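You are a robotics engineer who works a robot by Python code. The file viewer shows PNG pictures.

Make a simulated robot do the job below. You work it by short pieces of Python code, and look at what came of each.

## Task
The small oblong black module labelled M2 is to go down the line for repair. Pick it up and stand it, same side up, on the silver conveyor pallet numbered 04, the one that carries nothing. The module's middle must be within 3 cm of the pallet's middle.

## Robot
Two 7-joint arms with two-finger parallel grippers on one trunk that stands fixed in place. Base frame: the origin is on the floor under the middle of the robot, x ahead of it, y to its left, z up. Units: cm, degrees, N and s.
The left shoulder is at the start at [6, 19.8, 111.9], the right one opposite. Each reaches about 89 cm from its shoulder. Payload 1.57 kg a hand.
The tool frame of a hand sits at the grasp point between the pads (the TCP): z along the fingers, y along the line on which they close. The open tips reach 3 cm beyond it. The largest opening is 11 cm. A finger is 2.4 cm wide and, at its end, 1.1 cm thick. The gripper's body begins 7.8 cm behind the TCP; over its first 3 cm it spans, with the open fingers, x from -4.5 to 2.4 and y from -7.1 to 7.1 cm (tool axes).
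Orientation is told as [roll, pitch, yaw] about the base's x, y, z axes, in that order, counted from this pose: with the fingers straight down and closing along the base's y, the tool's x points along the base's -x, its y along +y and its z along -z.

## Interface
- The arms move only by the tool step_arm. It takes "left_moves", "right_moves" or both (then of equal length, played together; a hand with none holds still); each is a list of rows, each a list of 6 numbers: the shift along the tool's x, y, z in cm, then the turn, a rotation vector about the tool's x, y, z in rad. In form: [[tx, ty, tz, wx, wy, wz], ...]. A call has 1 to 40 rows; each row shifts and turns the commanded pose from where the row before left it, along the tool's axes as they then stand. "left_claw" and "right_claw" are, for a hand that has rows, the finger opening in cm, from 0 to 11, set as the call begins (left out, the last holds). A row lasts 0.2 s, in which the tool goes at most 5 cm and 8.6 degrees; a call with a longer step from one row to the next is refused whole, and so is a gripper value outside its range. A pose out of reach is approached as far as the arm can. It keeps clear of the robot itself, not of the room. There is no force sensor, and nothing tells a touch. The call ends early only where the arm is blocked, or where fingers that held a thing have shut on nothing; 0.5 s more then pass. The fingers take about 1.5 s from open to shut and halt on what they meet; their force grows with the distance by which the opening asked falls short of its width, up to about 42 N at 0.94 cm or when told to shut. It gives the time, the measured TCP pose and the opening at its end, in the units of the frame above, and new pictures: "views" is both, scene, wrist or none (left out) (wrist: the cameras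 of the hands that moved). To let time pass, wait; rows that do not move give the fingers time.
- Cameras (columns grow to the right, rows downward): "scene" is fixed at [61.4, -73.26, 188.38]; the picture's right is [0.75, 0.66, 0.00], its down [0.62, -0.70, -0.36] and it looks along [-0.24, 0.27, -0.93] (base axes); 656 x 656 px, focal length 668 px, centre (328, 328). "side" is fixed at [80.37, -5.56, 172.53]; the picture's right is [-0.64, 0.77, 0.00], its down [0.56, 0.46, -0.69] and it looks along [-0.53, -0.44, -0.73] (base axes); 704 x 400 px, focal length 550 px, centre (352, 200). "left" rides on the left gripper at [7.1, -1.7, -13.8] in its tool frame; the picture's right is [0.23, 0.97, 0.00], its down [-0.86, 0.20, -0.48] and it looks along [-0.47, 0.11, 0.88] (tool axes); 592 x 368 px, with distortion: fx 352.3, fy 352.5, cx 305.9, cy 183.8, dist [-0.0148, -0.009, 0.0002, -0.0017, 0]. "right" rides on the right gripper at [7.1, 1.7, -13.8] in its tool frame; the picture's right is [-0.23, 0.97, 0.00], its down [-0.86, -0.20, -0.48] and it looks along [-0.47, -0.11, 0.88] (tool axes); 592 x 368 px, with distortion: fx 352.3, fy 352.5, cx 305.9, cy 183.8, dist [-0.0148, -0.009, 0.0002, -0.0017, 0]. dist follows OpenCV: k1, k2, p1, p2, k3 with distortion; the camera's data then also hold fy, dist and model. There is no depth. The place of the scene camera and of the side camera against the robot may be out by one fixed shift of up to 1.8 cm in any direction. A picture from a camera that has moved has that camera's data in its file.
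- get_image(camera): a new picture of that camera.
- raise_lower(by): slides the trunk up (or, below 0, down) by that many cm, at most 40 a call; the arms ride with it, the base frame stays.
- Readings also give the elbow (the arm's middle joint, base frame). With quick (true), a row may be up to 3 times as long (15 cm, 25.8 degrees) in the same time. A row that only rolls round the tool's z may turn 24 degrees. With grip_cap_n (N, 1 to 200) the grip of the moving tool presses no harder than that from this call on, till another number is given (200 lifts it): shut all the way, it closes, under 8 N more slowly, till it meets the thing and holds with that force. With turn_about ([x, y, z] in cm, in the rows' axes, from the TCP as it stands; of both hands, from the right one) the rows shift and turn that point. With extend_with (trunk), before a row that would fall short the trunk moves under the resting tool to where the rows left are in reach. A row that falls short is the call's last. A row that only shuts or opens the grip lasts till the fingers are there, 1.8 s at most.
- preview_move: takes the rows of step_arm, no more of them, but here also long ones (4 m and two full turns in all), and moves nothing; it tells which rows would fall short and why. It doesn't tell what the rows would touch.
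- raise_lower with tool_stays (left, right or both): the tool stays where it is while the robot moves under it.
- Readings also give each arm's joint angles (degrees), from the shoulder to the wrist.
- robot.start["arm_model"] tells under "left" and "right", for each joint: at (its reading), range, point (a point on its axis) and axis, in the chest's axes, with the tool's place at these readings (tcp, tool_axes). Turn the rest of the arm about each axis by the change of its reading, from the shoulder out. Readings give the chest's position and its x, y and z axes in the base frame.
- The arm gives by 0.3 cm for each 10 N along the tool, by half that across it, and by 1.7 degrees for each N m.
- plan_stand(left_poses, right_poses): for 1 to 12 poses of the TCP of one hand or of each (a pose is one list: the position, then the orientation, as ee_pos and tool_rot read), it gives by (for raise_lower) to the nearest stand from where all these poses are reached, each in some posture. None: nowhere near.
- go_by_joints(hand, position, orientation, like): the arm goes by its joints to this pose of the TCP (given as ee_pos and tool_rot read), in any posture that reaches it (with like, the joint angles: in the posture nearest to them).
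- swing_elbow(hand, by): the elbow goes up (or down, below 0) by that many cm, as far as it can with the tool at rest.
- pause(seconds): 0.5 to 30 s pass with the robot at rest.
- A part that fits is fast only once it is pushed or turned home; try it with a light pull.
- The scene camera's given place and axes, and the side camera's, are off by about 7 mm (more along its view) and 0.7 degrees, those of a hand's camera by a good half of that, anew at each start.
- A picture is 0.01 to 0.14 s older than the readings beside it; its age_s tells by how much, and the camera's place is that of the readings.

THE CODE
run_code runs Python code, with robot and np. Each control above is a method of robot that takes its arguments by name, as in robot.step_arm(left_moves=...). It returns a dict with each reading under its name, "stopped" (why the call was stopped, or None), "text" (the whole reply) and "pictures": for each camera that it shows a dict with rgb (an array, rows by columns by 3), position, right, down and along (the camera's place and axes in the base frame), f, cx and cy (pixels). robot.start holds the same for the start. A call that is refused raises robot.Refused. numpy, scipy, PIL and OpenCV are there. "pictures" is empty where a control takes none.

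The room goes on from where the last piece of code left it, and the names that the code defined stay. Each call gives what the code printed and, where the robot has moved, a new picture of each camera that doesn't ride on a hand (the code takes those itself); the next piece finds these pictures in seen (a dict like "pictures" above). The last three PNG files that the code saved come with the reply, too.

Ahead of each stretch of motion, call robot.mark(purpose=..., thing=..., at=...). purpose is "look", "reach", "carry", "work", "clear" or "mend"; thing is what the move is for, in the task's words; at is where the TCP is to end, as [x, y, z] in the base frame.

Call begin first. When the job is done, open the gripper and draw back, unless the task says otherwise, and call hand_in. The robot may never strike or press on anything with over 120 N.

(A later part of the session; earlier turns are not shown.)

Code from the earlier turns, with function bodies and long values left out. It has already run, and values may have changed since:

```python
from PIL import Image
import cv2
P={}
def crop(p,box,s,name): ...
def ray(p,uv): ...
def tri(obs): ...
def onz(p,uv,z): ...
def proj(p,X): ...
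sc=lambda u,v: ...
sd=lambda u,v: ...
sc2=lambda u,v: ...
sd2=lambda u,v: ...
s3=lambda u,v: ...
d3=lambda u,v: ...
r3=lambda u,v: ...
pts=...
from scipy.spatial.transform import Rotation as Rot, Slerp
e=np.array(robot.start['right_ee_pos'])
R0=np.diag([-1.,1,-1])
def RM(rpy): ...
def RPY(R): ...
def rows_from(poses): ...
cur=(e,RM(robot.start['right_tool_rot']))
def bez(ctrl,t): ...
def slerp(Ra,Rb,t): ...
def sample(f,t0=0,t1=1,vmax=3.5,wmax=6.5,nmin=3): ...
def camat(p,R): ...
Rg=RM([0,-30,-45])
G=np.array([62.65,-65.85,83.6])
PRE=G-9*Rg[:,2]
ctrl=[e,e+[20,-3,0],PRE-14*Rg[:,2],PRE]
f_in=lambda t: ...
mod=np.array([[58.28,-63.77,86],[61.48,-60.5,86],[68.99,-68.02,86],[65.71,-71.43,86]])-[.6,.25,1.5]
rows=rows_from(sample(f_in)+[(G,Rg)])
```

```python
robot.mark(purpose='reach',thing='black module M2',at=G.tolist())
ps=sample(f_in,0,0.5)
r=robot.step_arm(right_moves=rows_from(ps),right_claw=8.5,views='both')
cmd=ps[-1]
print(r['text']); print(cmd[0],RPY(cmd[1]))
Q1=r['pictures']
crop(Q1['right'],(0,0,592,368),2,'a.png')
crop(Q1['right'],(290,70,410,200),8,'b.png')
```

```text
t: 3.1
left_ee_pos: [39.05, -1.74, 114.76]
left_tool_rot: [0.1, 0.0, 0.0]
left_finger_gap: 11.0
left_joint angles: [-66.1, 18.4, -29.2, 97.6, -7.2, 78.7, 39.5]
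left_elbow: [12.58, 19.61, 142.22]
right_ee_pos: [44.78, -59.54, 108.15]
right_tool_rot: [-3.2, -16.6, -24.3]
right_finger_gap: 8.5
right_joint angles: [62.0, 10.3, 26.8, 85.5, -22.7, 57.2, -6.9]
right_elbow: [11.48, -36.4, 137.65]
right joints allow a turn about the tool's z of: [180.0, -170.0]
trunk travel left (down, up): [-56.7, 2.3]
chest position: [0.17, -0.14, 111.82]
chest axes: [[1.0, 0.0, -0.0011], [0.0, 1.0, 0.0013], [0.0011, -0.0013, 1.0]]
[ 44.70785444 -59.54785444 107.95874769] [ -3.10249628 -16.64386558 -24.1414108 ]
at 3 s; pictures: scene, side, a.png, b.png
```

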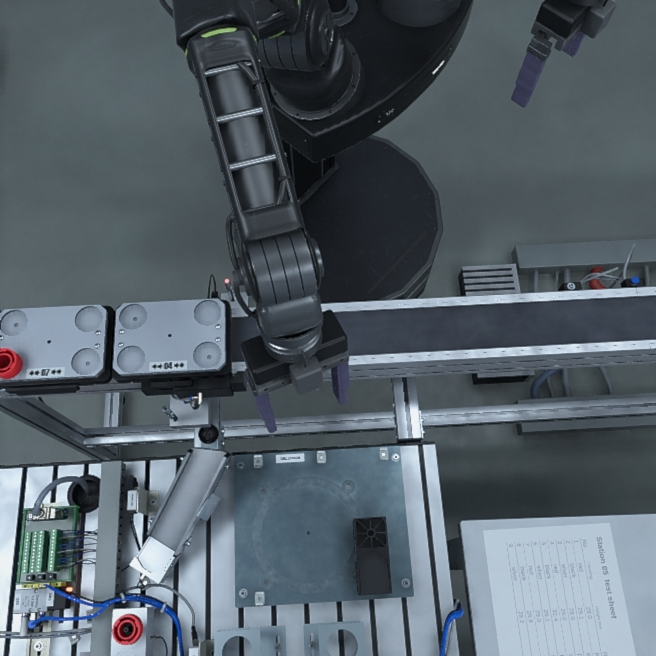

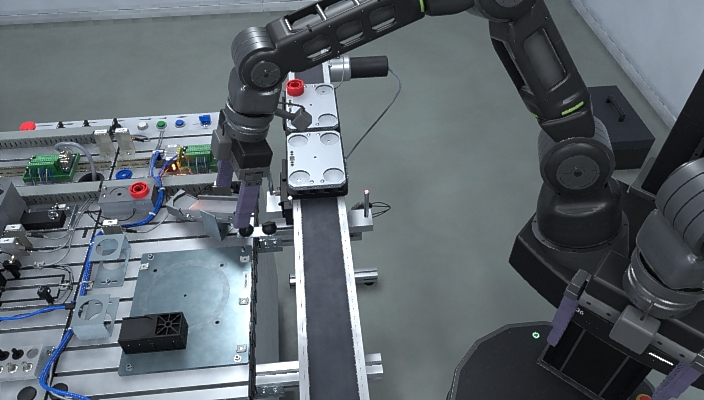

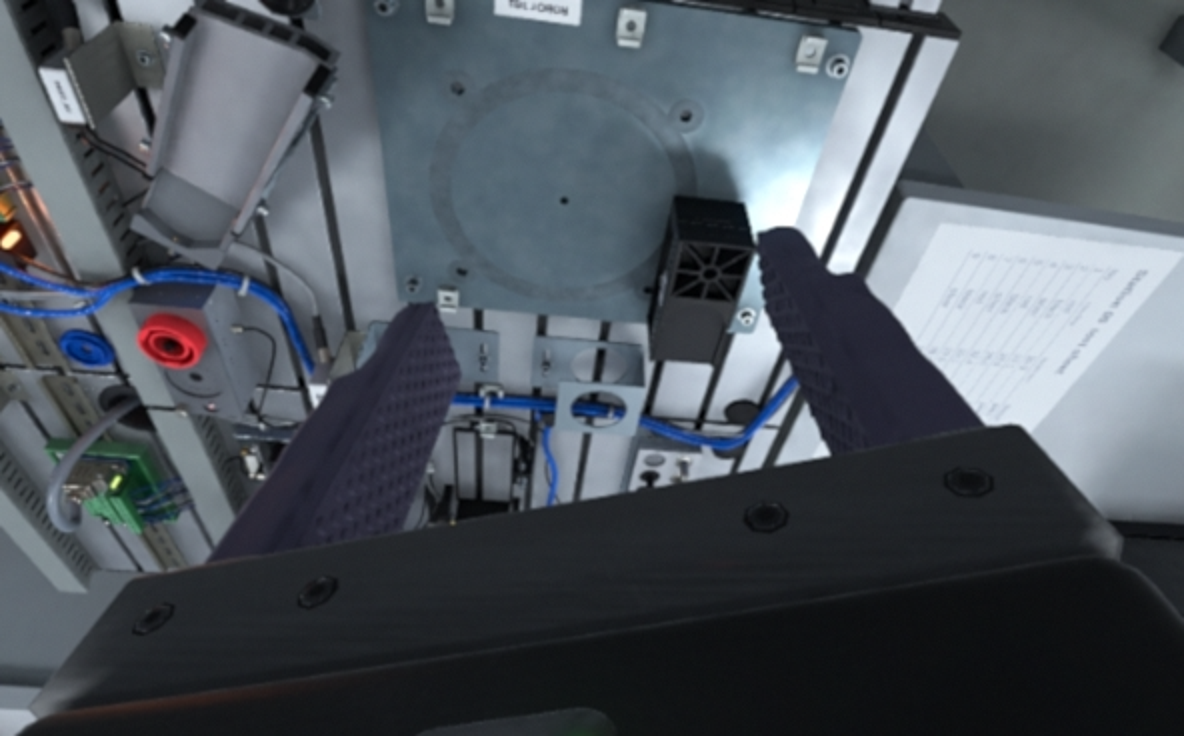

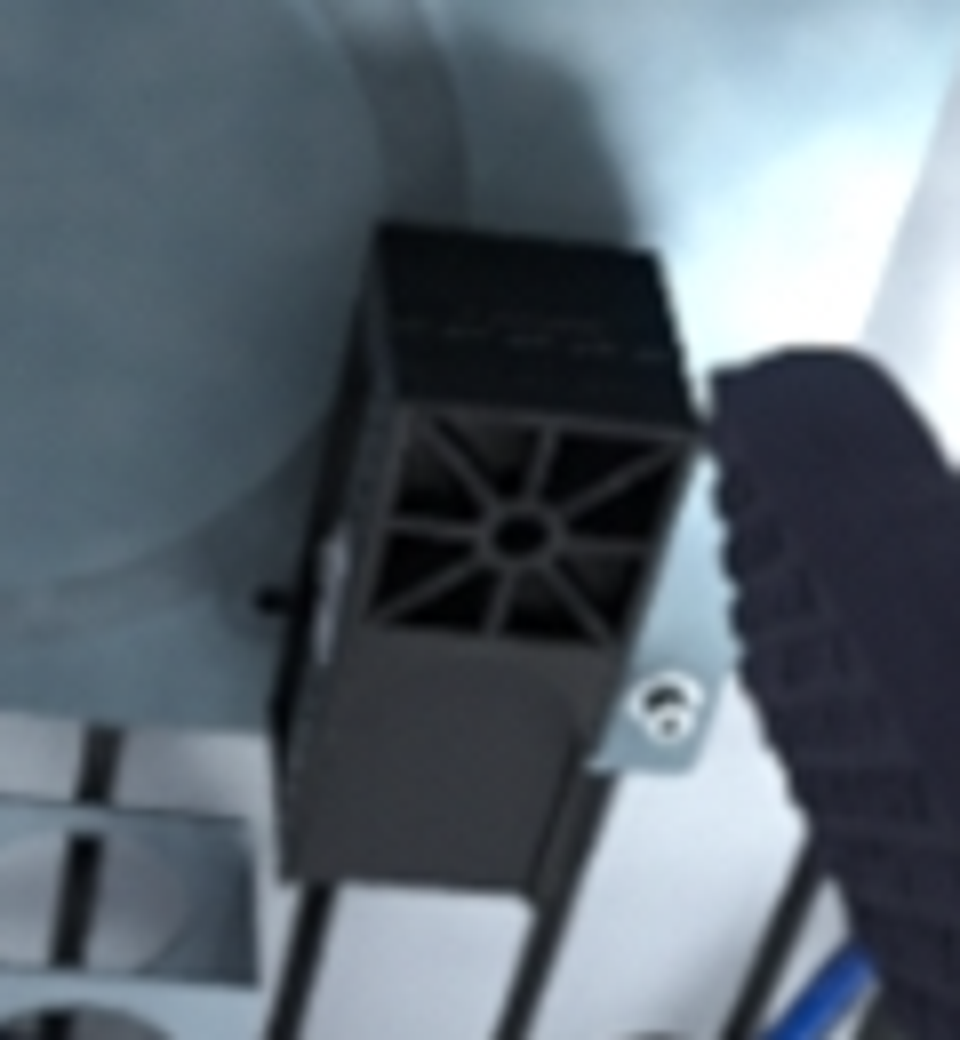

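```python
from scipy.optimize import least_squares
W1=Q1['right']
w1=lambda u,v:(290+u/8,70+v/8)
h=lambda u,v:(u/2,v/2)
OBS={}
def add(n,cam,p,uv): OBS.setdefault(n,[]).append((cam,p,uv))
for n,a,b,c in [('A',(280,230),(742,197),(392,398)),('B',(525,213),(720,405),(700,428)),('C',(575,825),(165,458),(555,900)),('D',(310,845),(205,250),(283,880)),('fan',(410,343),(615,305),(520,535)),('screw',(686,745),(262,690),(666,708))]:
    add(n,'scene',P['scene'],sc(*a));add(n,'side',P['side'],sd(*b))
    if n!='C': add(n,'right',W1,w1(*c))
for n,a,b,c in [('centre',(433,452),(741,781),(564,201)),('h1',(594,266),(869,889),(686,116)),('h2',(255,286),(888,661),(458,89)),('h3',(265,649),(620,681),(461,272))]:
    add(n,'scene',P['scene'],sc2(*a));add(n,'side',P['side'],sd2(*b));add(n,'right',W1,h(*c))
add('h2','right',P['right'],r3(596,895))
add('Bb','side',P['side'],sd(772,527));add('Bb','right',W1,w1(655,252))
add('Ab','side',P['side'],sd(797,325));add('Ab','right',W1,w1(378,222))
for n,(a,b,c) in pts.items():
    add('P'+n,'scene',P['scene'],s3(*a));add('P'+n,'side',P['side'],d3(*b));add('P'+n,'right',P['right'],r3(*c))
KNOWN=[('scene',P['scene'],(134.2,283.7),e+(1.2,-5.5,-3)),('side',P['side'],(318.1,89.8),e+(1.2,-5.5,-3)),('scene',P['scene'],(198.3,225),e+(1.2,5.5,-3)),('side',P['side'],(366.5,113.8),e+(1.2,5.5,-3)),('side',P['side'],(325.6,85),e+(-1.2,-5.5,-3)),('scene',P['scene'],(185.8,214.2),e+(-1.2,5.5,-3))]
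def adj(cam,p,x):
    i={'scene':0,'side':6,'right':12}[cam]; d=x[i:i+6]
    C=np.c_[p['right'],p['down'],p['along']]
    q=dict(p); q['position']=p['position']+C@d[:3]+(x[18:21] if cam!='right' else 0)
    C2=C@Rot.from_rotvec(np.radians(d[3:])).as_matrix()
    q['right'],q['down'],q['along']=C2.T
    return q
def BA():
    names=list(OBS); X0=np.array([tri([(p,uv) for c,p,uv in OBS[n]])[0] for n in names])
    sig=np.r_[.4,.4,.7,.5,.5,.5,.4,.4,.7,.5,.5,.5,.25,.25,.4,.3,.3,.3,.8,.8,.8]
    def res(x):
        out=[x[:21]/sig]; X=x[21:].reshape(-1,3)
        for n,Xi in zip(names,X):
            for c,p,uv in OBS[n]: out.append((proj(adj(c,p,x),Xi)-uv)/(0.5 if c!='right' else 0.9))
        for c,p,uv,Xi in KNOWN: out.append((proj(adj(c,p,x),Xi)-uv)/1.5)
        return np.concatenate(out)
    s=least_squares(res,np.r_[np.zeros(21),X0.ravel()],loss='soft_l1')
    print('cost',s.cost,s.x[:21].round(2))
    return s.x[:21],dict(zip(names,s.x[21:].reshape(-1,3)))
xc,X=BA()
for n in X: print(n,X[n].round(2))
# rectify the labelled side
q=adj('right',W1,xc)
imgs=np.mean([robot.get_image(camera='right')['pictures']['right']['rgb'].astype(np.float32) for i in range(4)],axis=0)
hh=X['A'][2]-X['Ab'][2]
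src=np.float32([proj(q,a) for a in (X['A'],X['D'],X['D']-[0,0,hh],X['A']-[0,0,hh])])-0.5
H=cv2.getPerspectiveTransform(src,np.float32([[50,100],[750,100],[750,400],[50,400]]))
Image.fromarray(np.clip(cv2.warpPerspective(imgs,H,(800,500),flags=cv2.INTER_CUBIC)*1.8,0,255).astype(np.uint8)).save('a.png')
```

```text
cost 9.335558154401383 [-0.12 -0.19 -0.57 -0.21 -0.02 -0.2  -0.15  0.25  0.31 -0.43  0.14 -0.03
  0.2  -0.04 -0.66  0.07  0.12 -0.16 -0.02 -0.18 -0.05]
A [ 58.37 -64.13  84.11]
B [ 61.67 -60.75  84.09]
C [ 69.31 -68.37  83.86]
D [ 65.97 -71.84  83.7 ]
fan [ 61.6  -64.01  84.27]
screw [ 70.42 -65.64  79.34]
centre [ 54.25 -70.15  79.  ]
h1 [ 54.27 -60.51  79.05]
h2 [ 44.62 -70.18  78.91]
h3 [ 54.3  -79.84  78.92]
Bb [ 61.68 -60.75  79.14]
Ab [ 58.35 -64.06  79.15]
Pc [ 21.49 -63.73  96.81]
Ps1 [ 15.78 -68.05  96.76]
Ps2 [ 17.21 -69.48  96.82]
Ps3 [ 25.77 -58.03  96.86]
Ps4 [ 27.21 -59.47  96.88]
Pp1 [ 15.51 -65.3   96.29]
Pp2 [ 27.98 -62.17  96.27]
Pled [ 20.38 -51.28  94.17]
at 3 s; pictures: a.png
```

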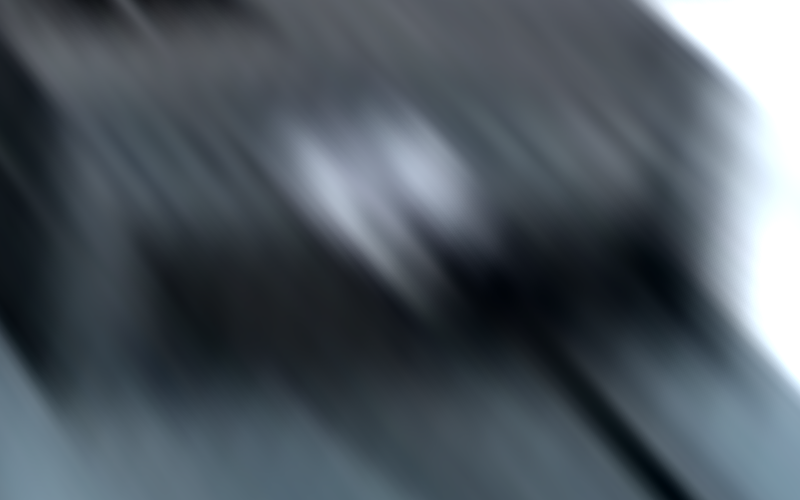

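```python
G=np.array([63.45,-65.9,83.2]); PRE=G-7*Rg[:,2]
p0,Ra=cmd
ctrl2=[p0,p0+np.array([7,-0.2,-4.4]),PRE-7*Rg[:,2],PRE]
f2=lambda t:(bez(ctrl2,t),slerp(Ra,Rg,min(1,t/0.8)))
ps=sample(f2,vmax=3)
pv=robot.preview_move(right_moves=rows_from(ps+[(G,Rg)]))['text'];print(pv)
if 'every row' in pv:
    robot.mark(purpose='reach',thing='black module M2',at=G.tolist())
    r=robot.step_arm(right_moves=rows_from(ps),views='both')
    cmd=ps[-1]
    print(r['text']); print(cmd[0],RPY(cmd[1]))
    Q2=r['pictures']
    crop(Q2['right'],(0,0,592,368),2,'a.png')
    crop(Q2['right'],(200,0,420,230),5,'b.png')
    crop(Q2['side'],(100,220,260,370),6,'c.png')
    for n in ['A','B','C','D','fan','Ab','Bb','centre','screw']: print(n,((proj(adj('right',Q2['right'],xc),X[n])-[200,0])*5).round(0))
```

```text
every row is in reach
t: 5.8
left_ee_pos: [39.04, -1.74, 114.76]
left_tool_rot: [0.1, 0.0, 0.1]
left_finger_gap: 11.0
left_joint angles: [-66.2, 18.2, -29.2, 97.7, -7.3, 78.7, 39.6]
left_elbow: [12.57, 19.45, 142.34]
right_ee_pos: [60.76, -63.27, 89.36]
right_tool_rot: [-0.1, -30.0, -45.0]
right_finger_gap: 8.5
right_joint angles: [43.6, 45.1, 13.8, 66.9, -51.1, 34.2, 38.1]
right_elbow: [24.37, -41.43, 124.39]
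right joints allow a turn about the tool's z of: [190.0, -220.0]
trunk travel left (down, up): [-56.7, 2.3]
chest position: [0.07, -0.05, 111.88]
chest axes: [[1.0, 0.0, -0.0015], [0.0, 1.0, 0.0014], [0.0015, -0.0014, 1.0]]
[ 60.97512627 -63.42512627  89.26217783] [ 6.36110936e-15 -3.00000000e+01 -4.50000000e+01]
Traceback (most recent call last):
  File "code9", line 16, in <module>
    crop(Q2['side'],(100,220,260,370),6,'c.png')
         ~~^^^^^^^^
KeyError: 'side'
at 6 s; pictures: scene, side, a.png, b.png
```

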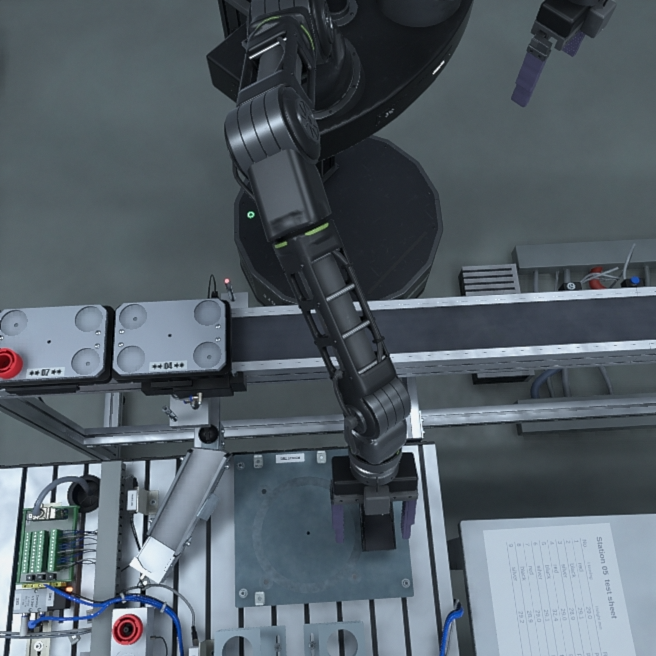

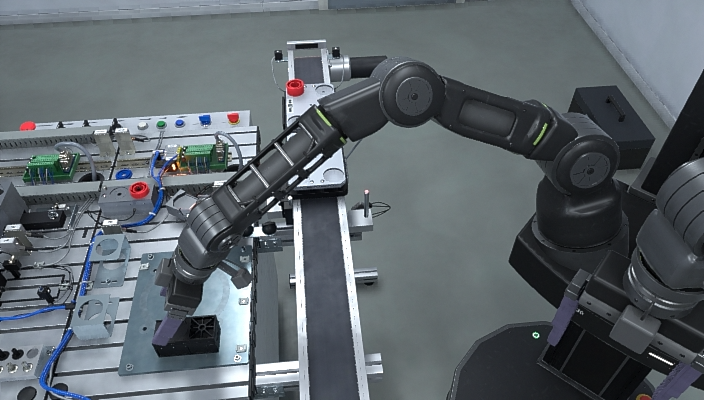

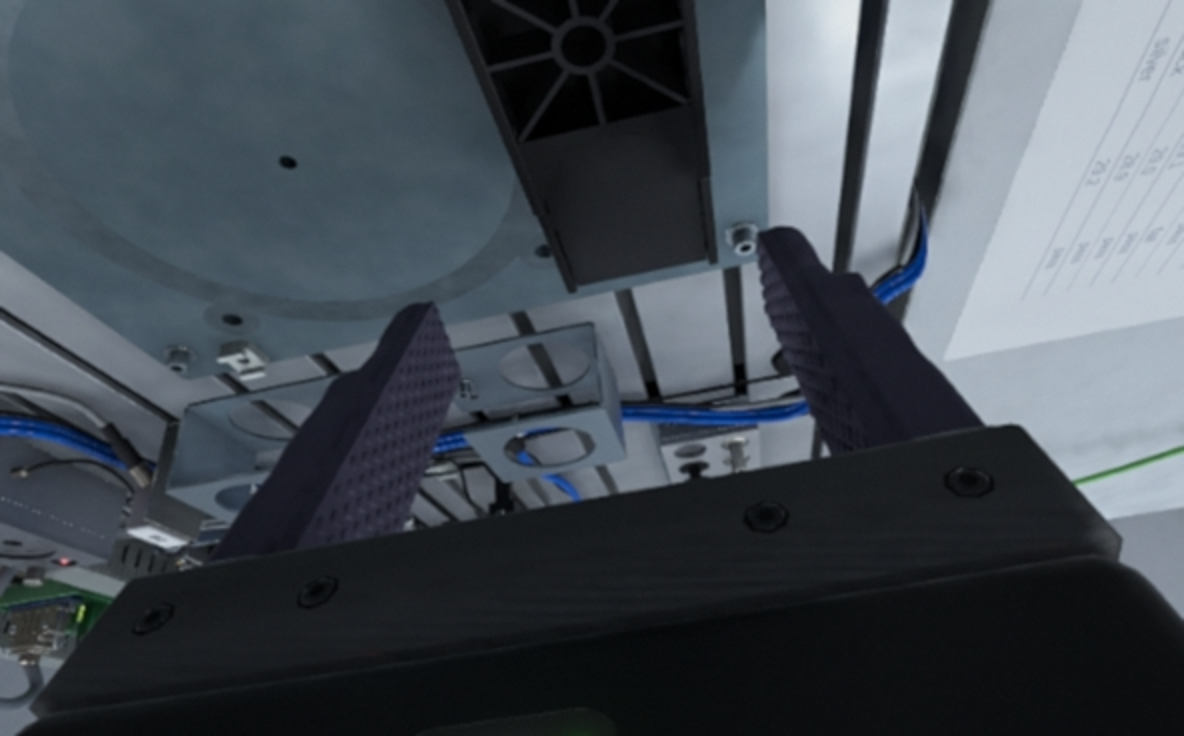

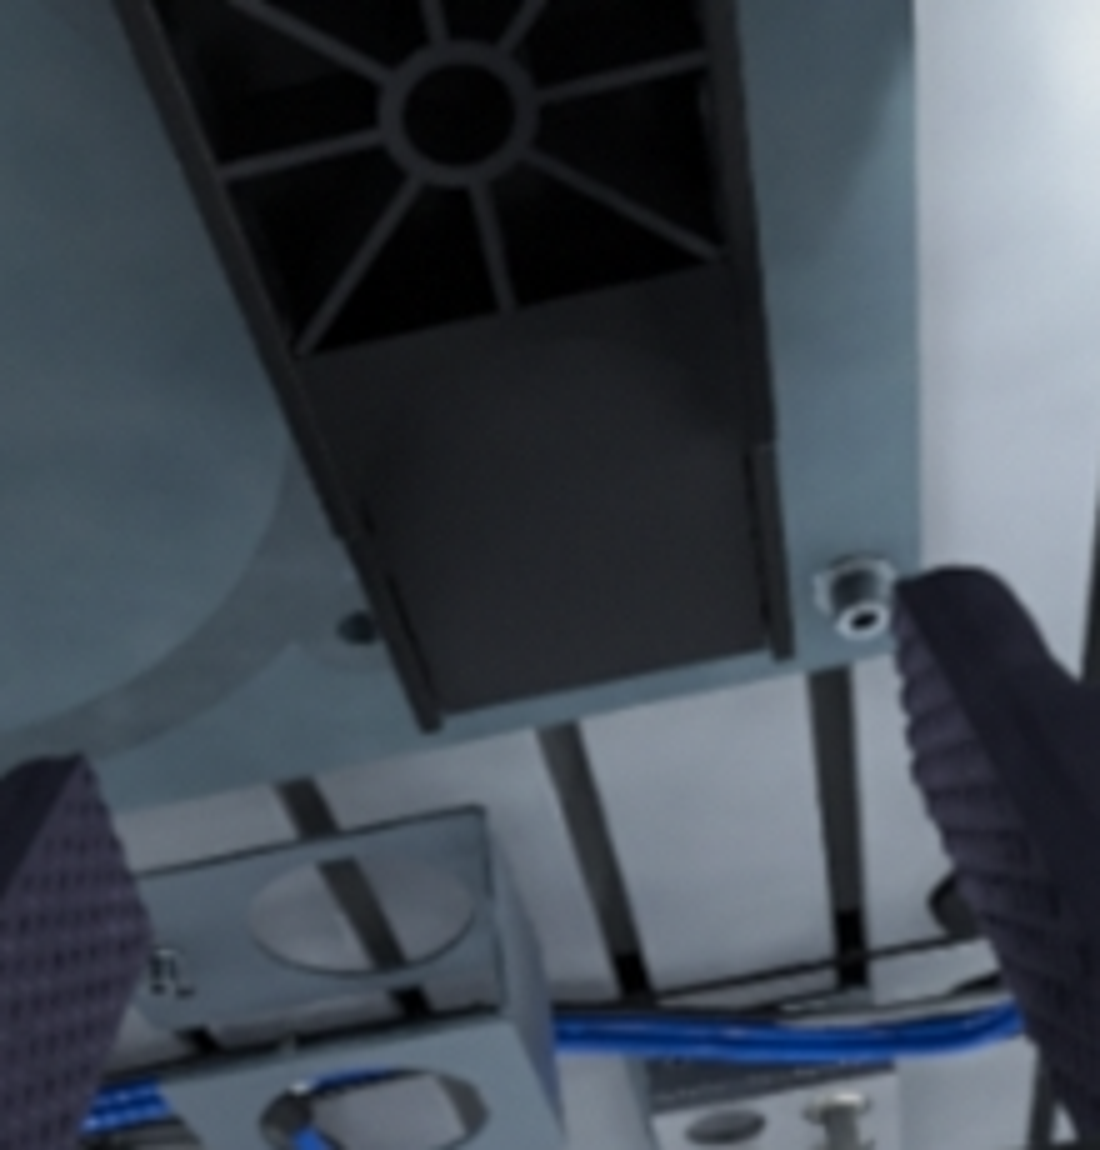

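```python
S_prev=dict(seen)
Q3={}
for c in ['scene','side','right']:
    r=robot.get_image(camera=c); Q3[c]=r['pictures'][c]
print(r['text'])
print('diff wrist',np.abs(Q3['right']['rgb'].astype(float)-Q2['right']['rgb'])[0:160,210:370].mean())
crop(Q3['right'],(200,0,420,230),5,'a.png')
crop(Q3['side'],(130,280,250,370),9,'b.png')
crop(Q3['scene'],(320,470,430,580),8,'c.png')
q=adj('right',Q3['right'],xc)
w2=lambda u,v:(200+u/5,v/5)
for n,uv in [('fan',w2(458,112)),('C',w2(793,657)),('D',w2(422,732)),('screw',w2(860,612)),('centre',h(288,162)),('h3',h(232,320))]:
    print(n,X[n].round(2),onz(q,uv,X[n][2]))
```

```text
taken
diff wrist 15.801341145833334
fan [ 61.6  -64.01  84.27] [ 58.43 -59.22  84.27]
C [ 69.31 -68.37  83.86] [ 66.25 -63.7   83.86]
D [ 65.97 -71.84  83.7 ] [ 62.88 -67.22  83.7 ]
screw [ 70.42 -65.64  79.34] [ 70.85 -65.97  79.34]
centre [ 54.25 -70.15  79.  ] [ 54.37 -70.22  79.  ]
h3 [ 54.3  -79.84  78.92] [ 54.36 -79.91  78.92]
at 6 s; pictures: a.png, b.png, c.png
```

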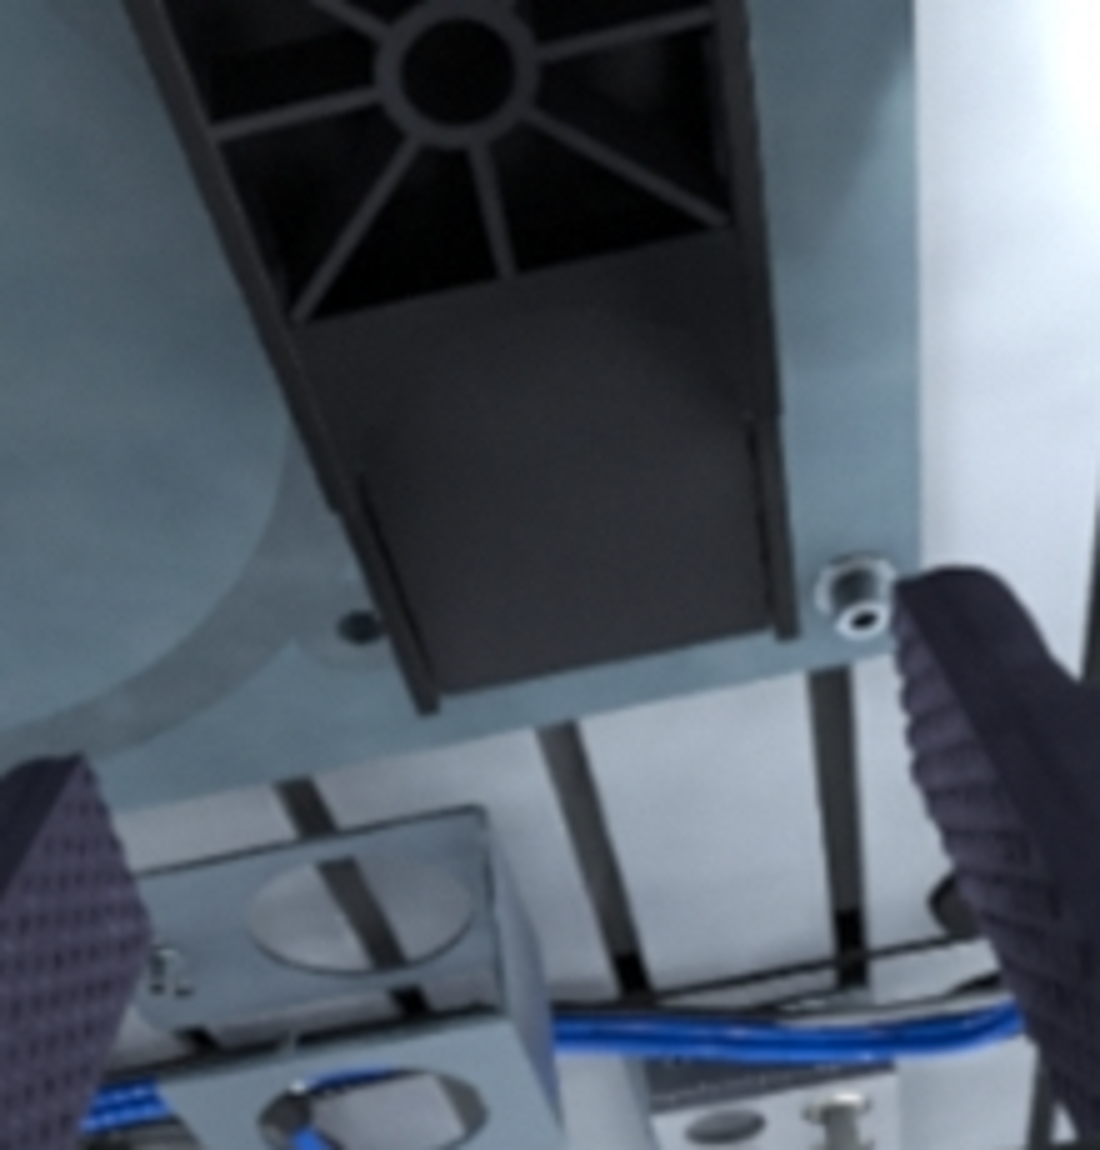

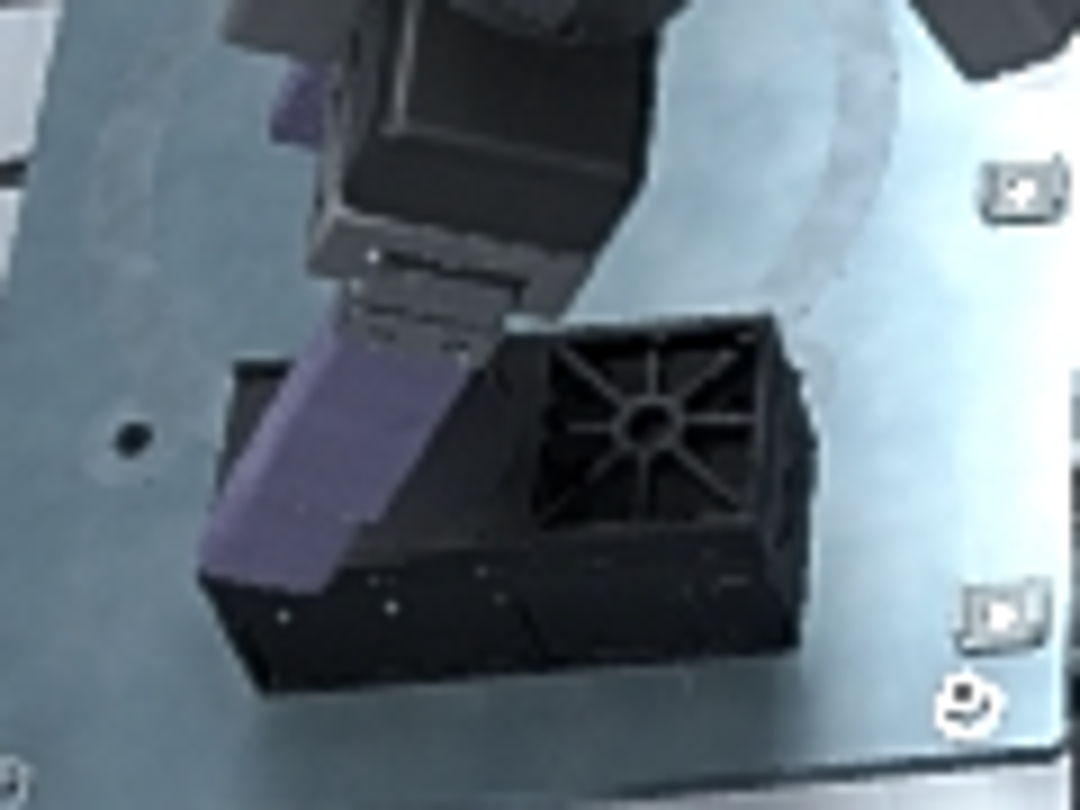

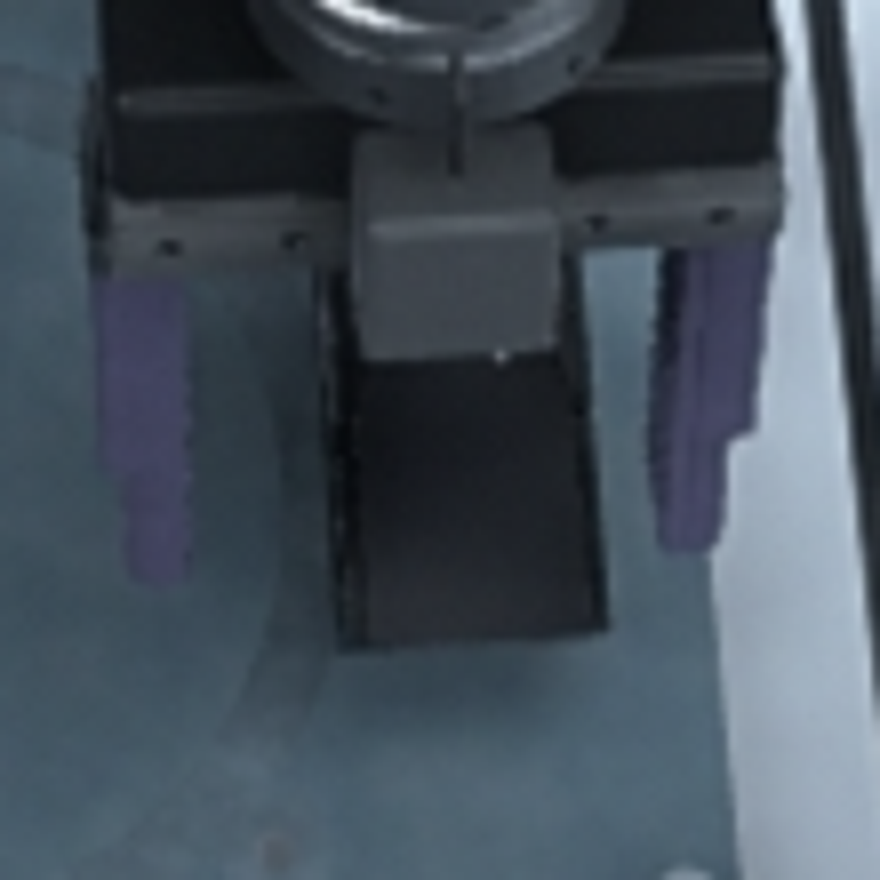

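```python
r=robot.pause(seconds=0.5); print(r['t'],r['right_ee_pos'],r['right_tool_rot'])
Q4={c:robot.get_image(camera=c)['pictures'][c] for c in ['scene','side','right']}
def g(p,b): return cv2.cvtColor(p['rgb'],cv2.COLOR_RGB2GRAY)[b[1]:b[3],b[0]:b[2]].astype(np.float32)
print('shift wrist',cv2.phaseCorrelate(g(Q3['right'],(240,0,350,70)),g(Q4['right'],(240,0,350,70))))
print('shift side',cv2.phaseCorrelate(g(Q3['side'],(185,310,225,356)),g(Q4['side'],(185,310,225,356))))
crop(Q4['right'],(200,0,420,230),5,'a.png')
sd4=lambda u,v:(130+u/9,280+v/9); sc4=lambda u,v:(320+u/8,470+v/8)
W3=Q3['right']
add('fan2','right',W3,w2(457,70));add('fan2','side',Q3['side'],sd4(650,424))
add('C2','right',W3,w2(798,637));add('C2','scene',Q3['scene'],sc4(609,630));add('C2','side',Q3['side'],sd4(198,576))
add('D2','right',W3,w2(418,715));add('D2','scene',Q3['scene'],sc4(345,652));add('D2','side',Q3['side'],sd4(236,365))
add('centre','right',W3,h(288,162));add('h3','right',W3,h(232,320))
add('h4','right',W3,w2(360,627));add('h4','side',Q3['side'],sd4(132,439));add('h4','right',W1,w1(270,601))
xc,X=BA()
for n in X: print(n,X[n].round(2))
qs=adj('side',Q3['side'],xc)
zt=X['fan2'][2]
A2=onz(qs,sd4(772,314),zt);B2=onz(qs,sd4(757,524),zt)
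print(A2,B2)
MC=(A2+B2+X['C2']+X['D2'])/4; d=(X['C2']+X['D2']-A2-B2)/2
print('centre',MC,'yaw',np.degrees(np.arctan2(d[1],d[0])),np.linalg.norm(d),np.linalg.norm(X['C2']-X['D2']))
q=adj('right',W3,xc)
for a,b in [(w2(122,0),w2(325,508)),(w2(745,0),w2(781,412))]:
    a=onz(q,a,zt);b=onz(q,b,zt);d=b-a;print(a,b,np.degrees(np.arctan2(d[1],d[0])),(b[0]+b[1])/2**.5)
```

```text
6.5 [60.87, -63.25, 89.37] [0.0, -29.9, -45.0]
shift wrist ((-0.03662978489052904, 0.22183037659971205), 0.9841725234632139)
shift side ((0.04598516341180314, 0.023116887242558448), 1.0017697562774022)
cost 10.80344681453797 [-0.11 -0.2  -0.57 -0.23  0.01 -0.2  -0.15  0.2   0.33 -0.48  0.12  0.05
  0.16 -0.05 -0.74 -0.11  0.17 -0.12 -0.04 -0.22  0.02]
A [ 58.42 -64.16  84.25]
B [ 61.72 -60.78  84.24]
C [ 69.35 -68.4   84.06]
D [ 66.02 -71.86  83.88]
fan [ 61.65 -64.04  84.43]
screw [ 70.46 -65.67  79.54]
centre [ 54.32 -70.17  79.13]
h1 [ 54.32 -60.54  79.19]
h2 [ 44.69 -70.19  79.07]
h3 [ 54.34 -79.86  79.05]
Bb [ 61.74 -60.79  79.3 ]
Ab [ 58.41 -64.1   79.3 ]
Pc [ 21.55 -63.74  96.89]
Ps1 [ 15.83 -68.06  96.83]
Ps2 [ 17.26 -69.49  96.89]
Ps3 [ 25.84 -58.05  96.95]
Ps4 [ 27.27 -59.49  96.97]
Pp1 [ 15.57 -65.32  96.36]
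Pp2 [ 28.04 -62.19  96.37]
Pled [ 20.44 -51.29  94.25]
fan2 [ 58.17 -58.88  84.35]
C2 [ 65.9  -63.26  84.07]
D2 [ 62.51 -66.78  83.9 ]
h4 [ 63.99 -70.28  79.03]
[ 54.95 -58.91  84.35] [ 58.29 -55.52  84.35]
centre [ 60.41177613 -61.11945951  84.16908127] yaw -45.83882838888162 10.891299614527158 4.890375870479311
[ 55.55 -59.69  84.35] [ 59.56 -63.8   84.35] -45.70557737895754 -2.9981327522309575
[ 59.91 -57.17  84.35] [ 63.1  -60.43  84.35] -45.62179025037697 1.887975105768083
at 6 s; pictures: scene, side, a.png
```

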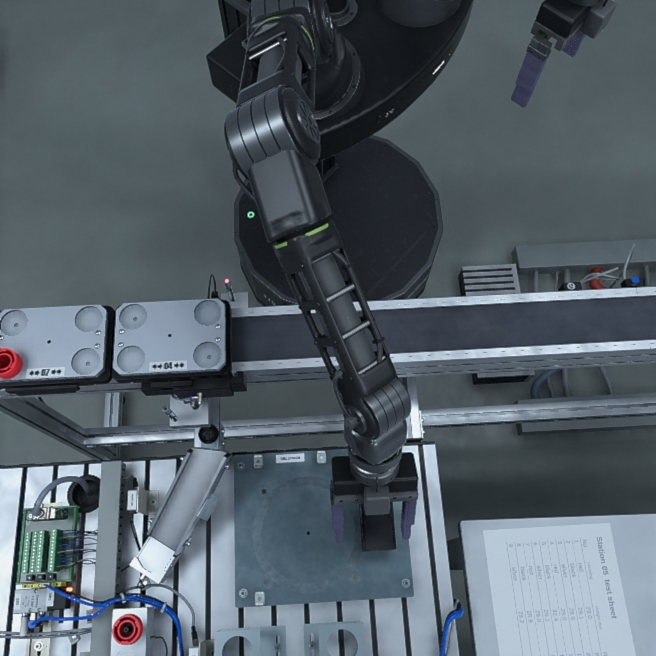

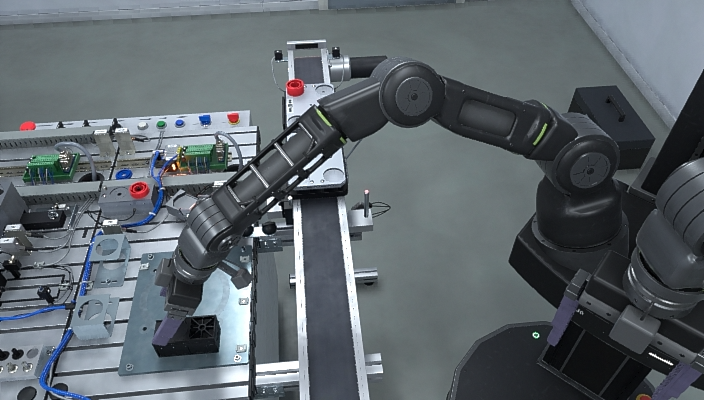

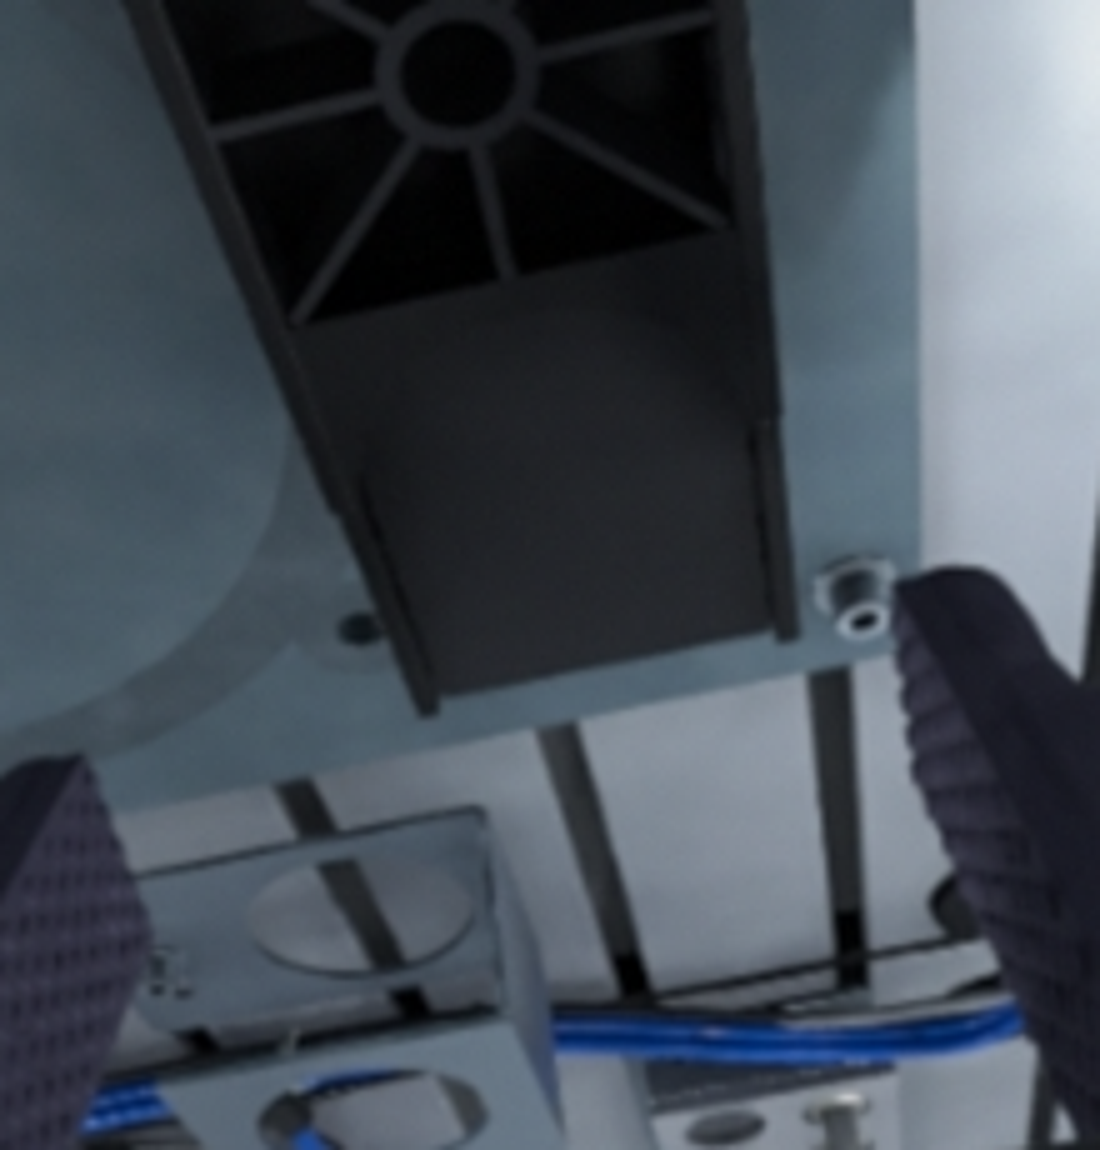

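```python
Rg=RM([0,-30,-45.7]); G=np.array([60.15,-60.92,83.1])
p0,Ra=cmd
ctrl3=[p0,np.array([G[0],G[1],87.2]),G]
f3=lambda t:(bez(ctrl3,t),slerp(Ra,Rg,min(1,t/0.6)))
ps=sample(f3,vmax=2)
robot.mark(purpose='reach',thing='black module M2',at=G.tolist())
r=robot.step_arm(right_moves=rows_from(ps),views='both')
cmd=ps[-1]
print(r['text'])
Q5=r['pictures']; Q5['side']=robot.get_image(camera='side')['pictures']['side']
crop(Q5['right'],(0,0,592,368),2,'a.png')
crop(Q5['side'],(130,270,290,380),7,'b.png')
crop(Q5['scene'],(320,450,430,570),8,'c.png')
```

```text
t: 8.3
left_ee_pos: [39.06, -1.74, 114.76]
left_tool_rot: [0.1, 0.0, 0.1]
left_finger_gap: 11.0
left_joint angles: [-66.2, 18.2, -29.1, 97.6, -7.2, 78.7, 39.6]
left_elbow: [12.37, 19.47, 142.5]
right_ee_pos: [60.18, -60.88, 83.14]
right_tool_rot: [0.0, -30.0, -45.8]
right_finger_gap: 8.5
right_joint angles: [40.4, 48.5, 7.8, 72.2, -58.7, 26.7, 50.6]
right_elbow: [25.68, -41.05, 123.27]
right joints allow a turn about the tool's z of: [200.0, -230.0]
trunk travel left (down, up): [-56.7, 2.3]
chest position: [0.08, -0.04, 111.85]
chest axes: [[1.0, 0.0, -0.0016], [0.0, 1.0, 0.0013], [0.0016, -0.0013, 1.0]]
at 8 s; pictures: scene, side, a.png, b.png, c.png
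```

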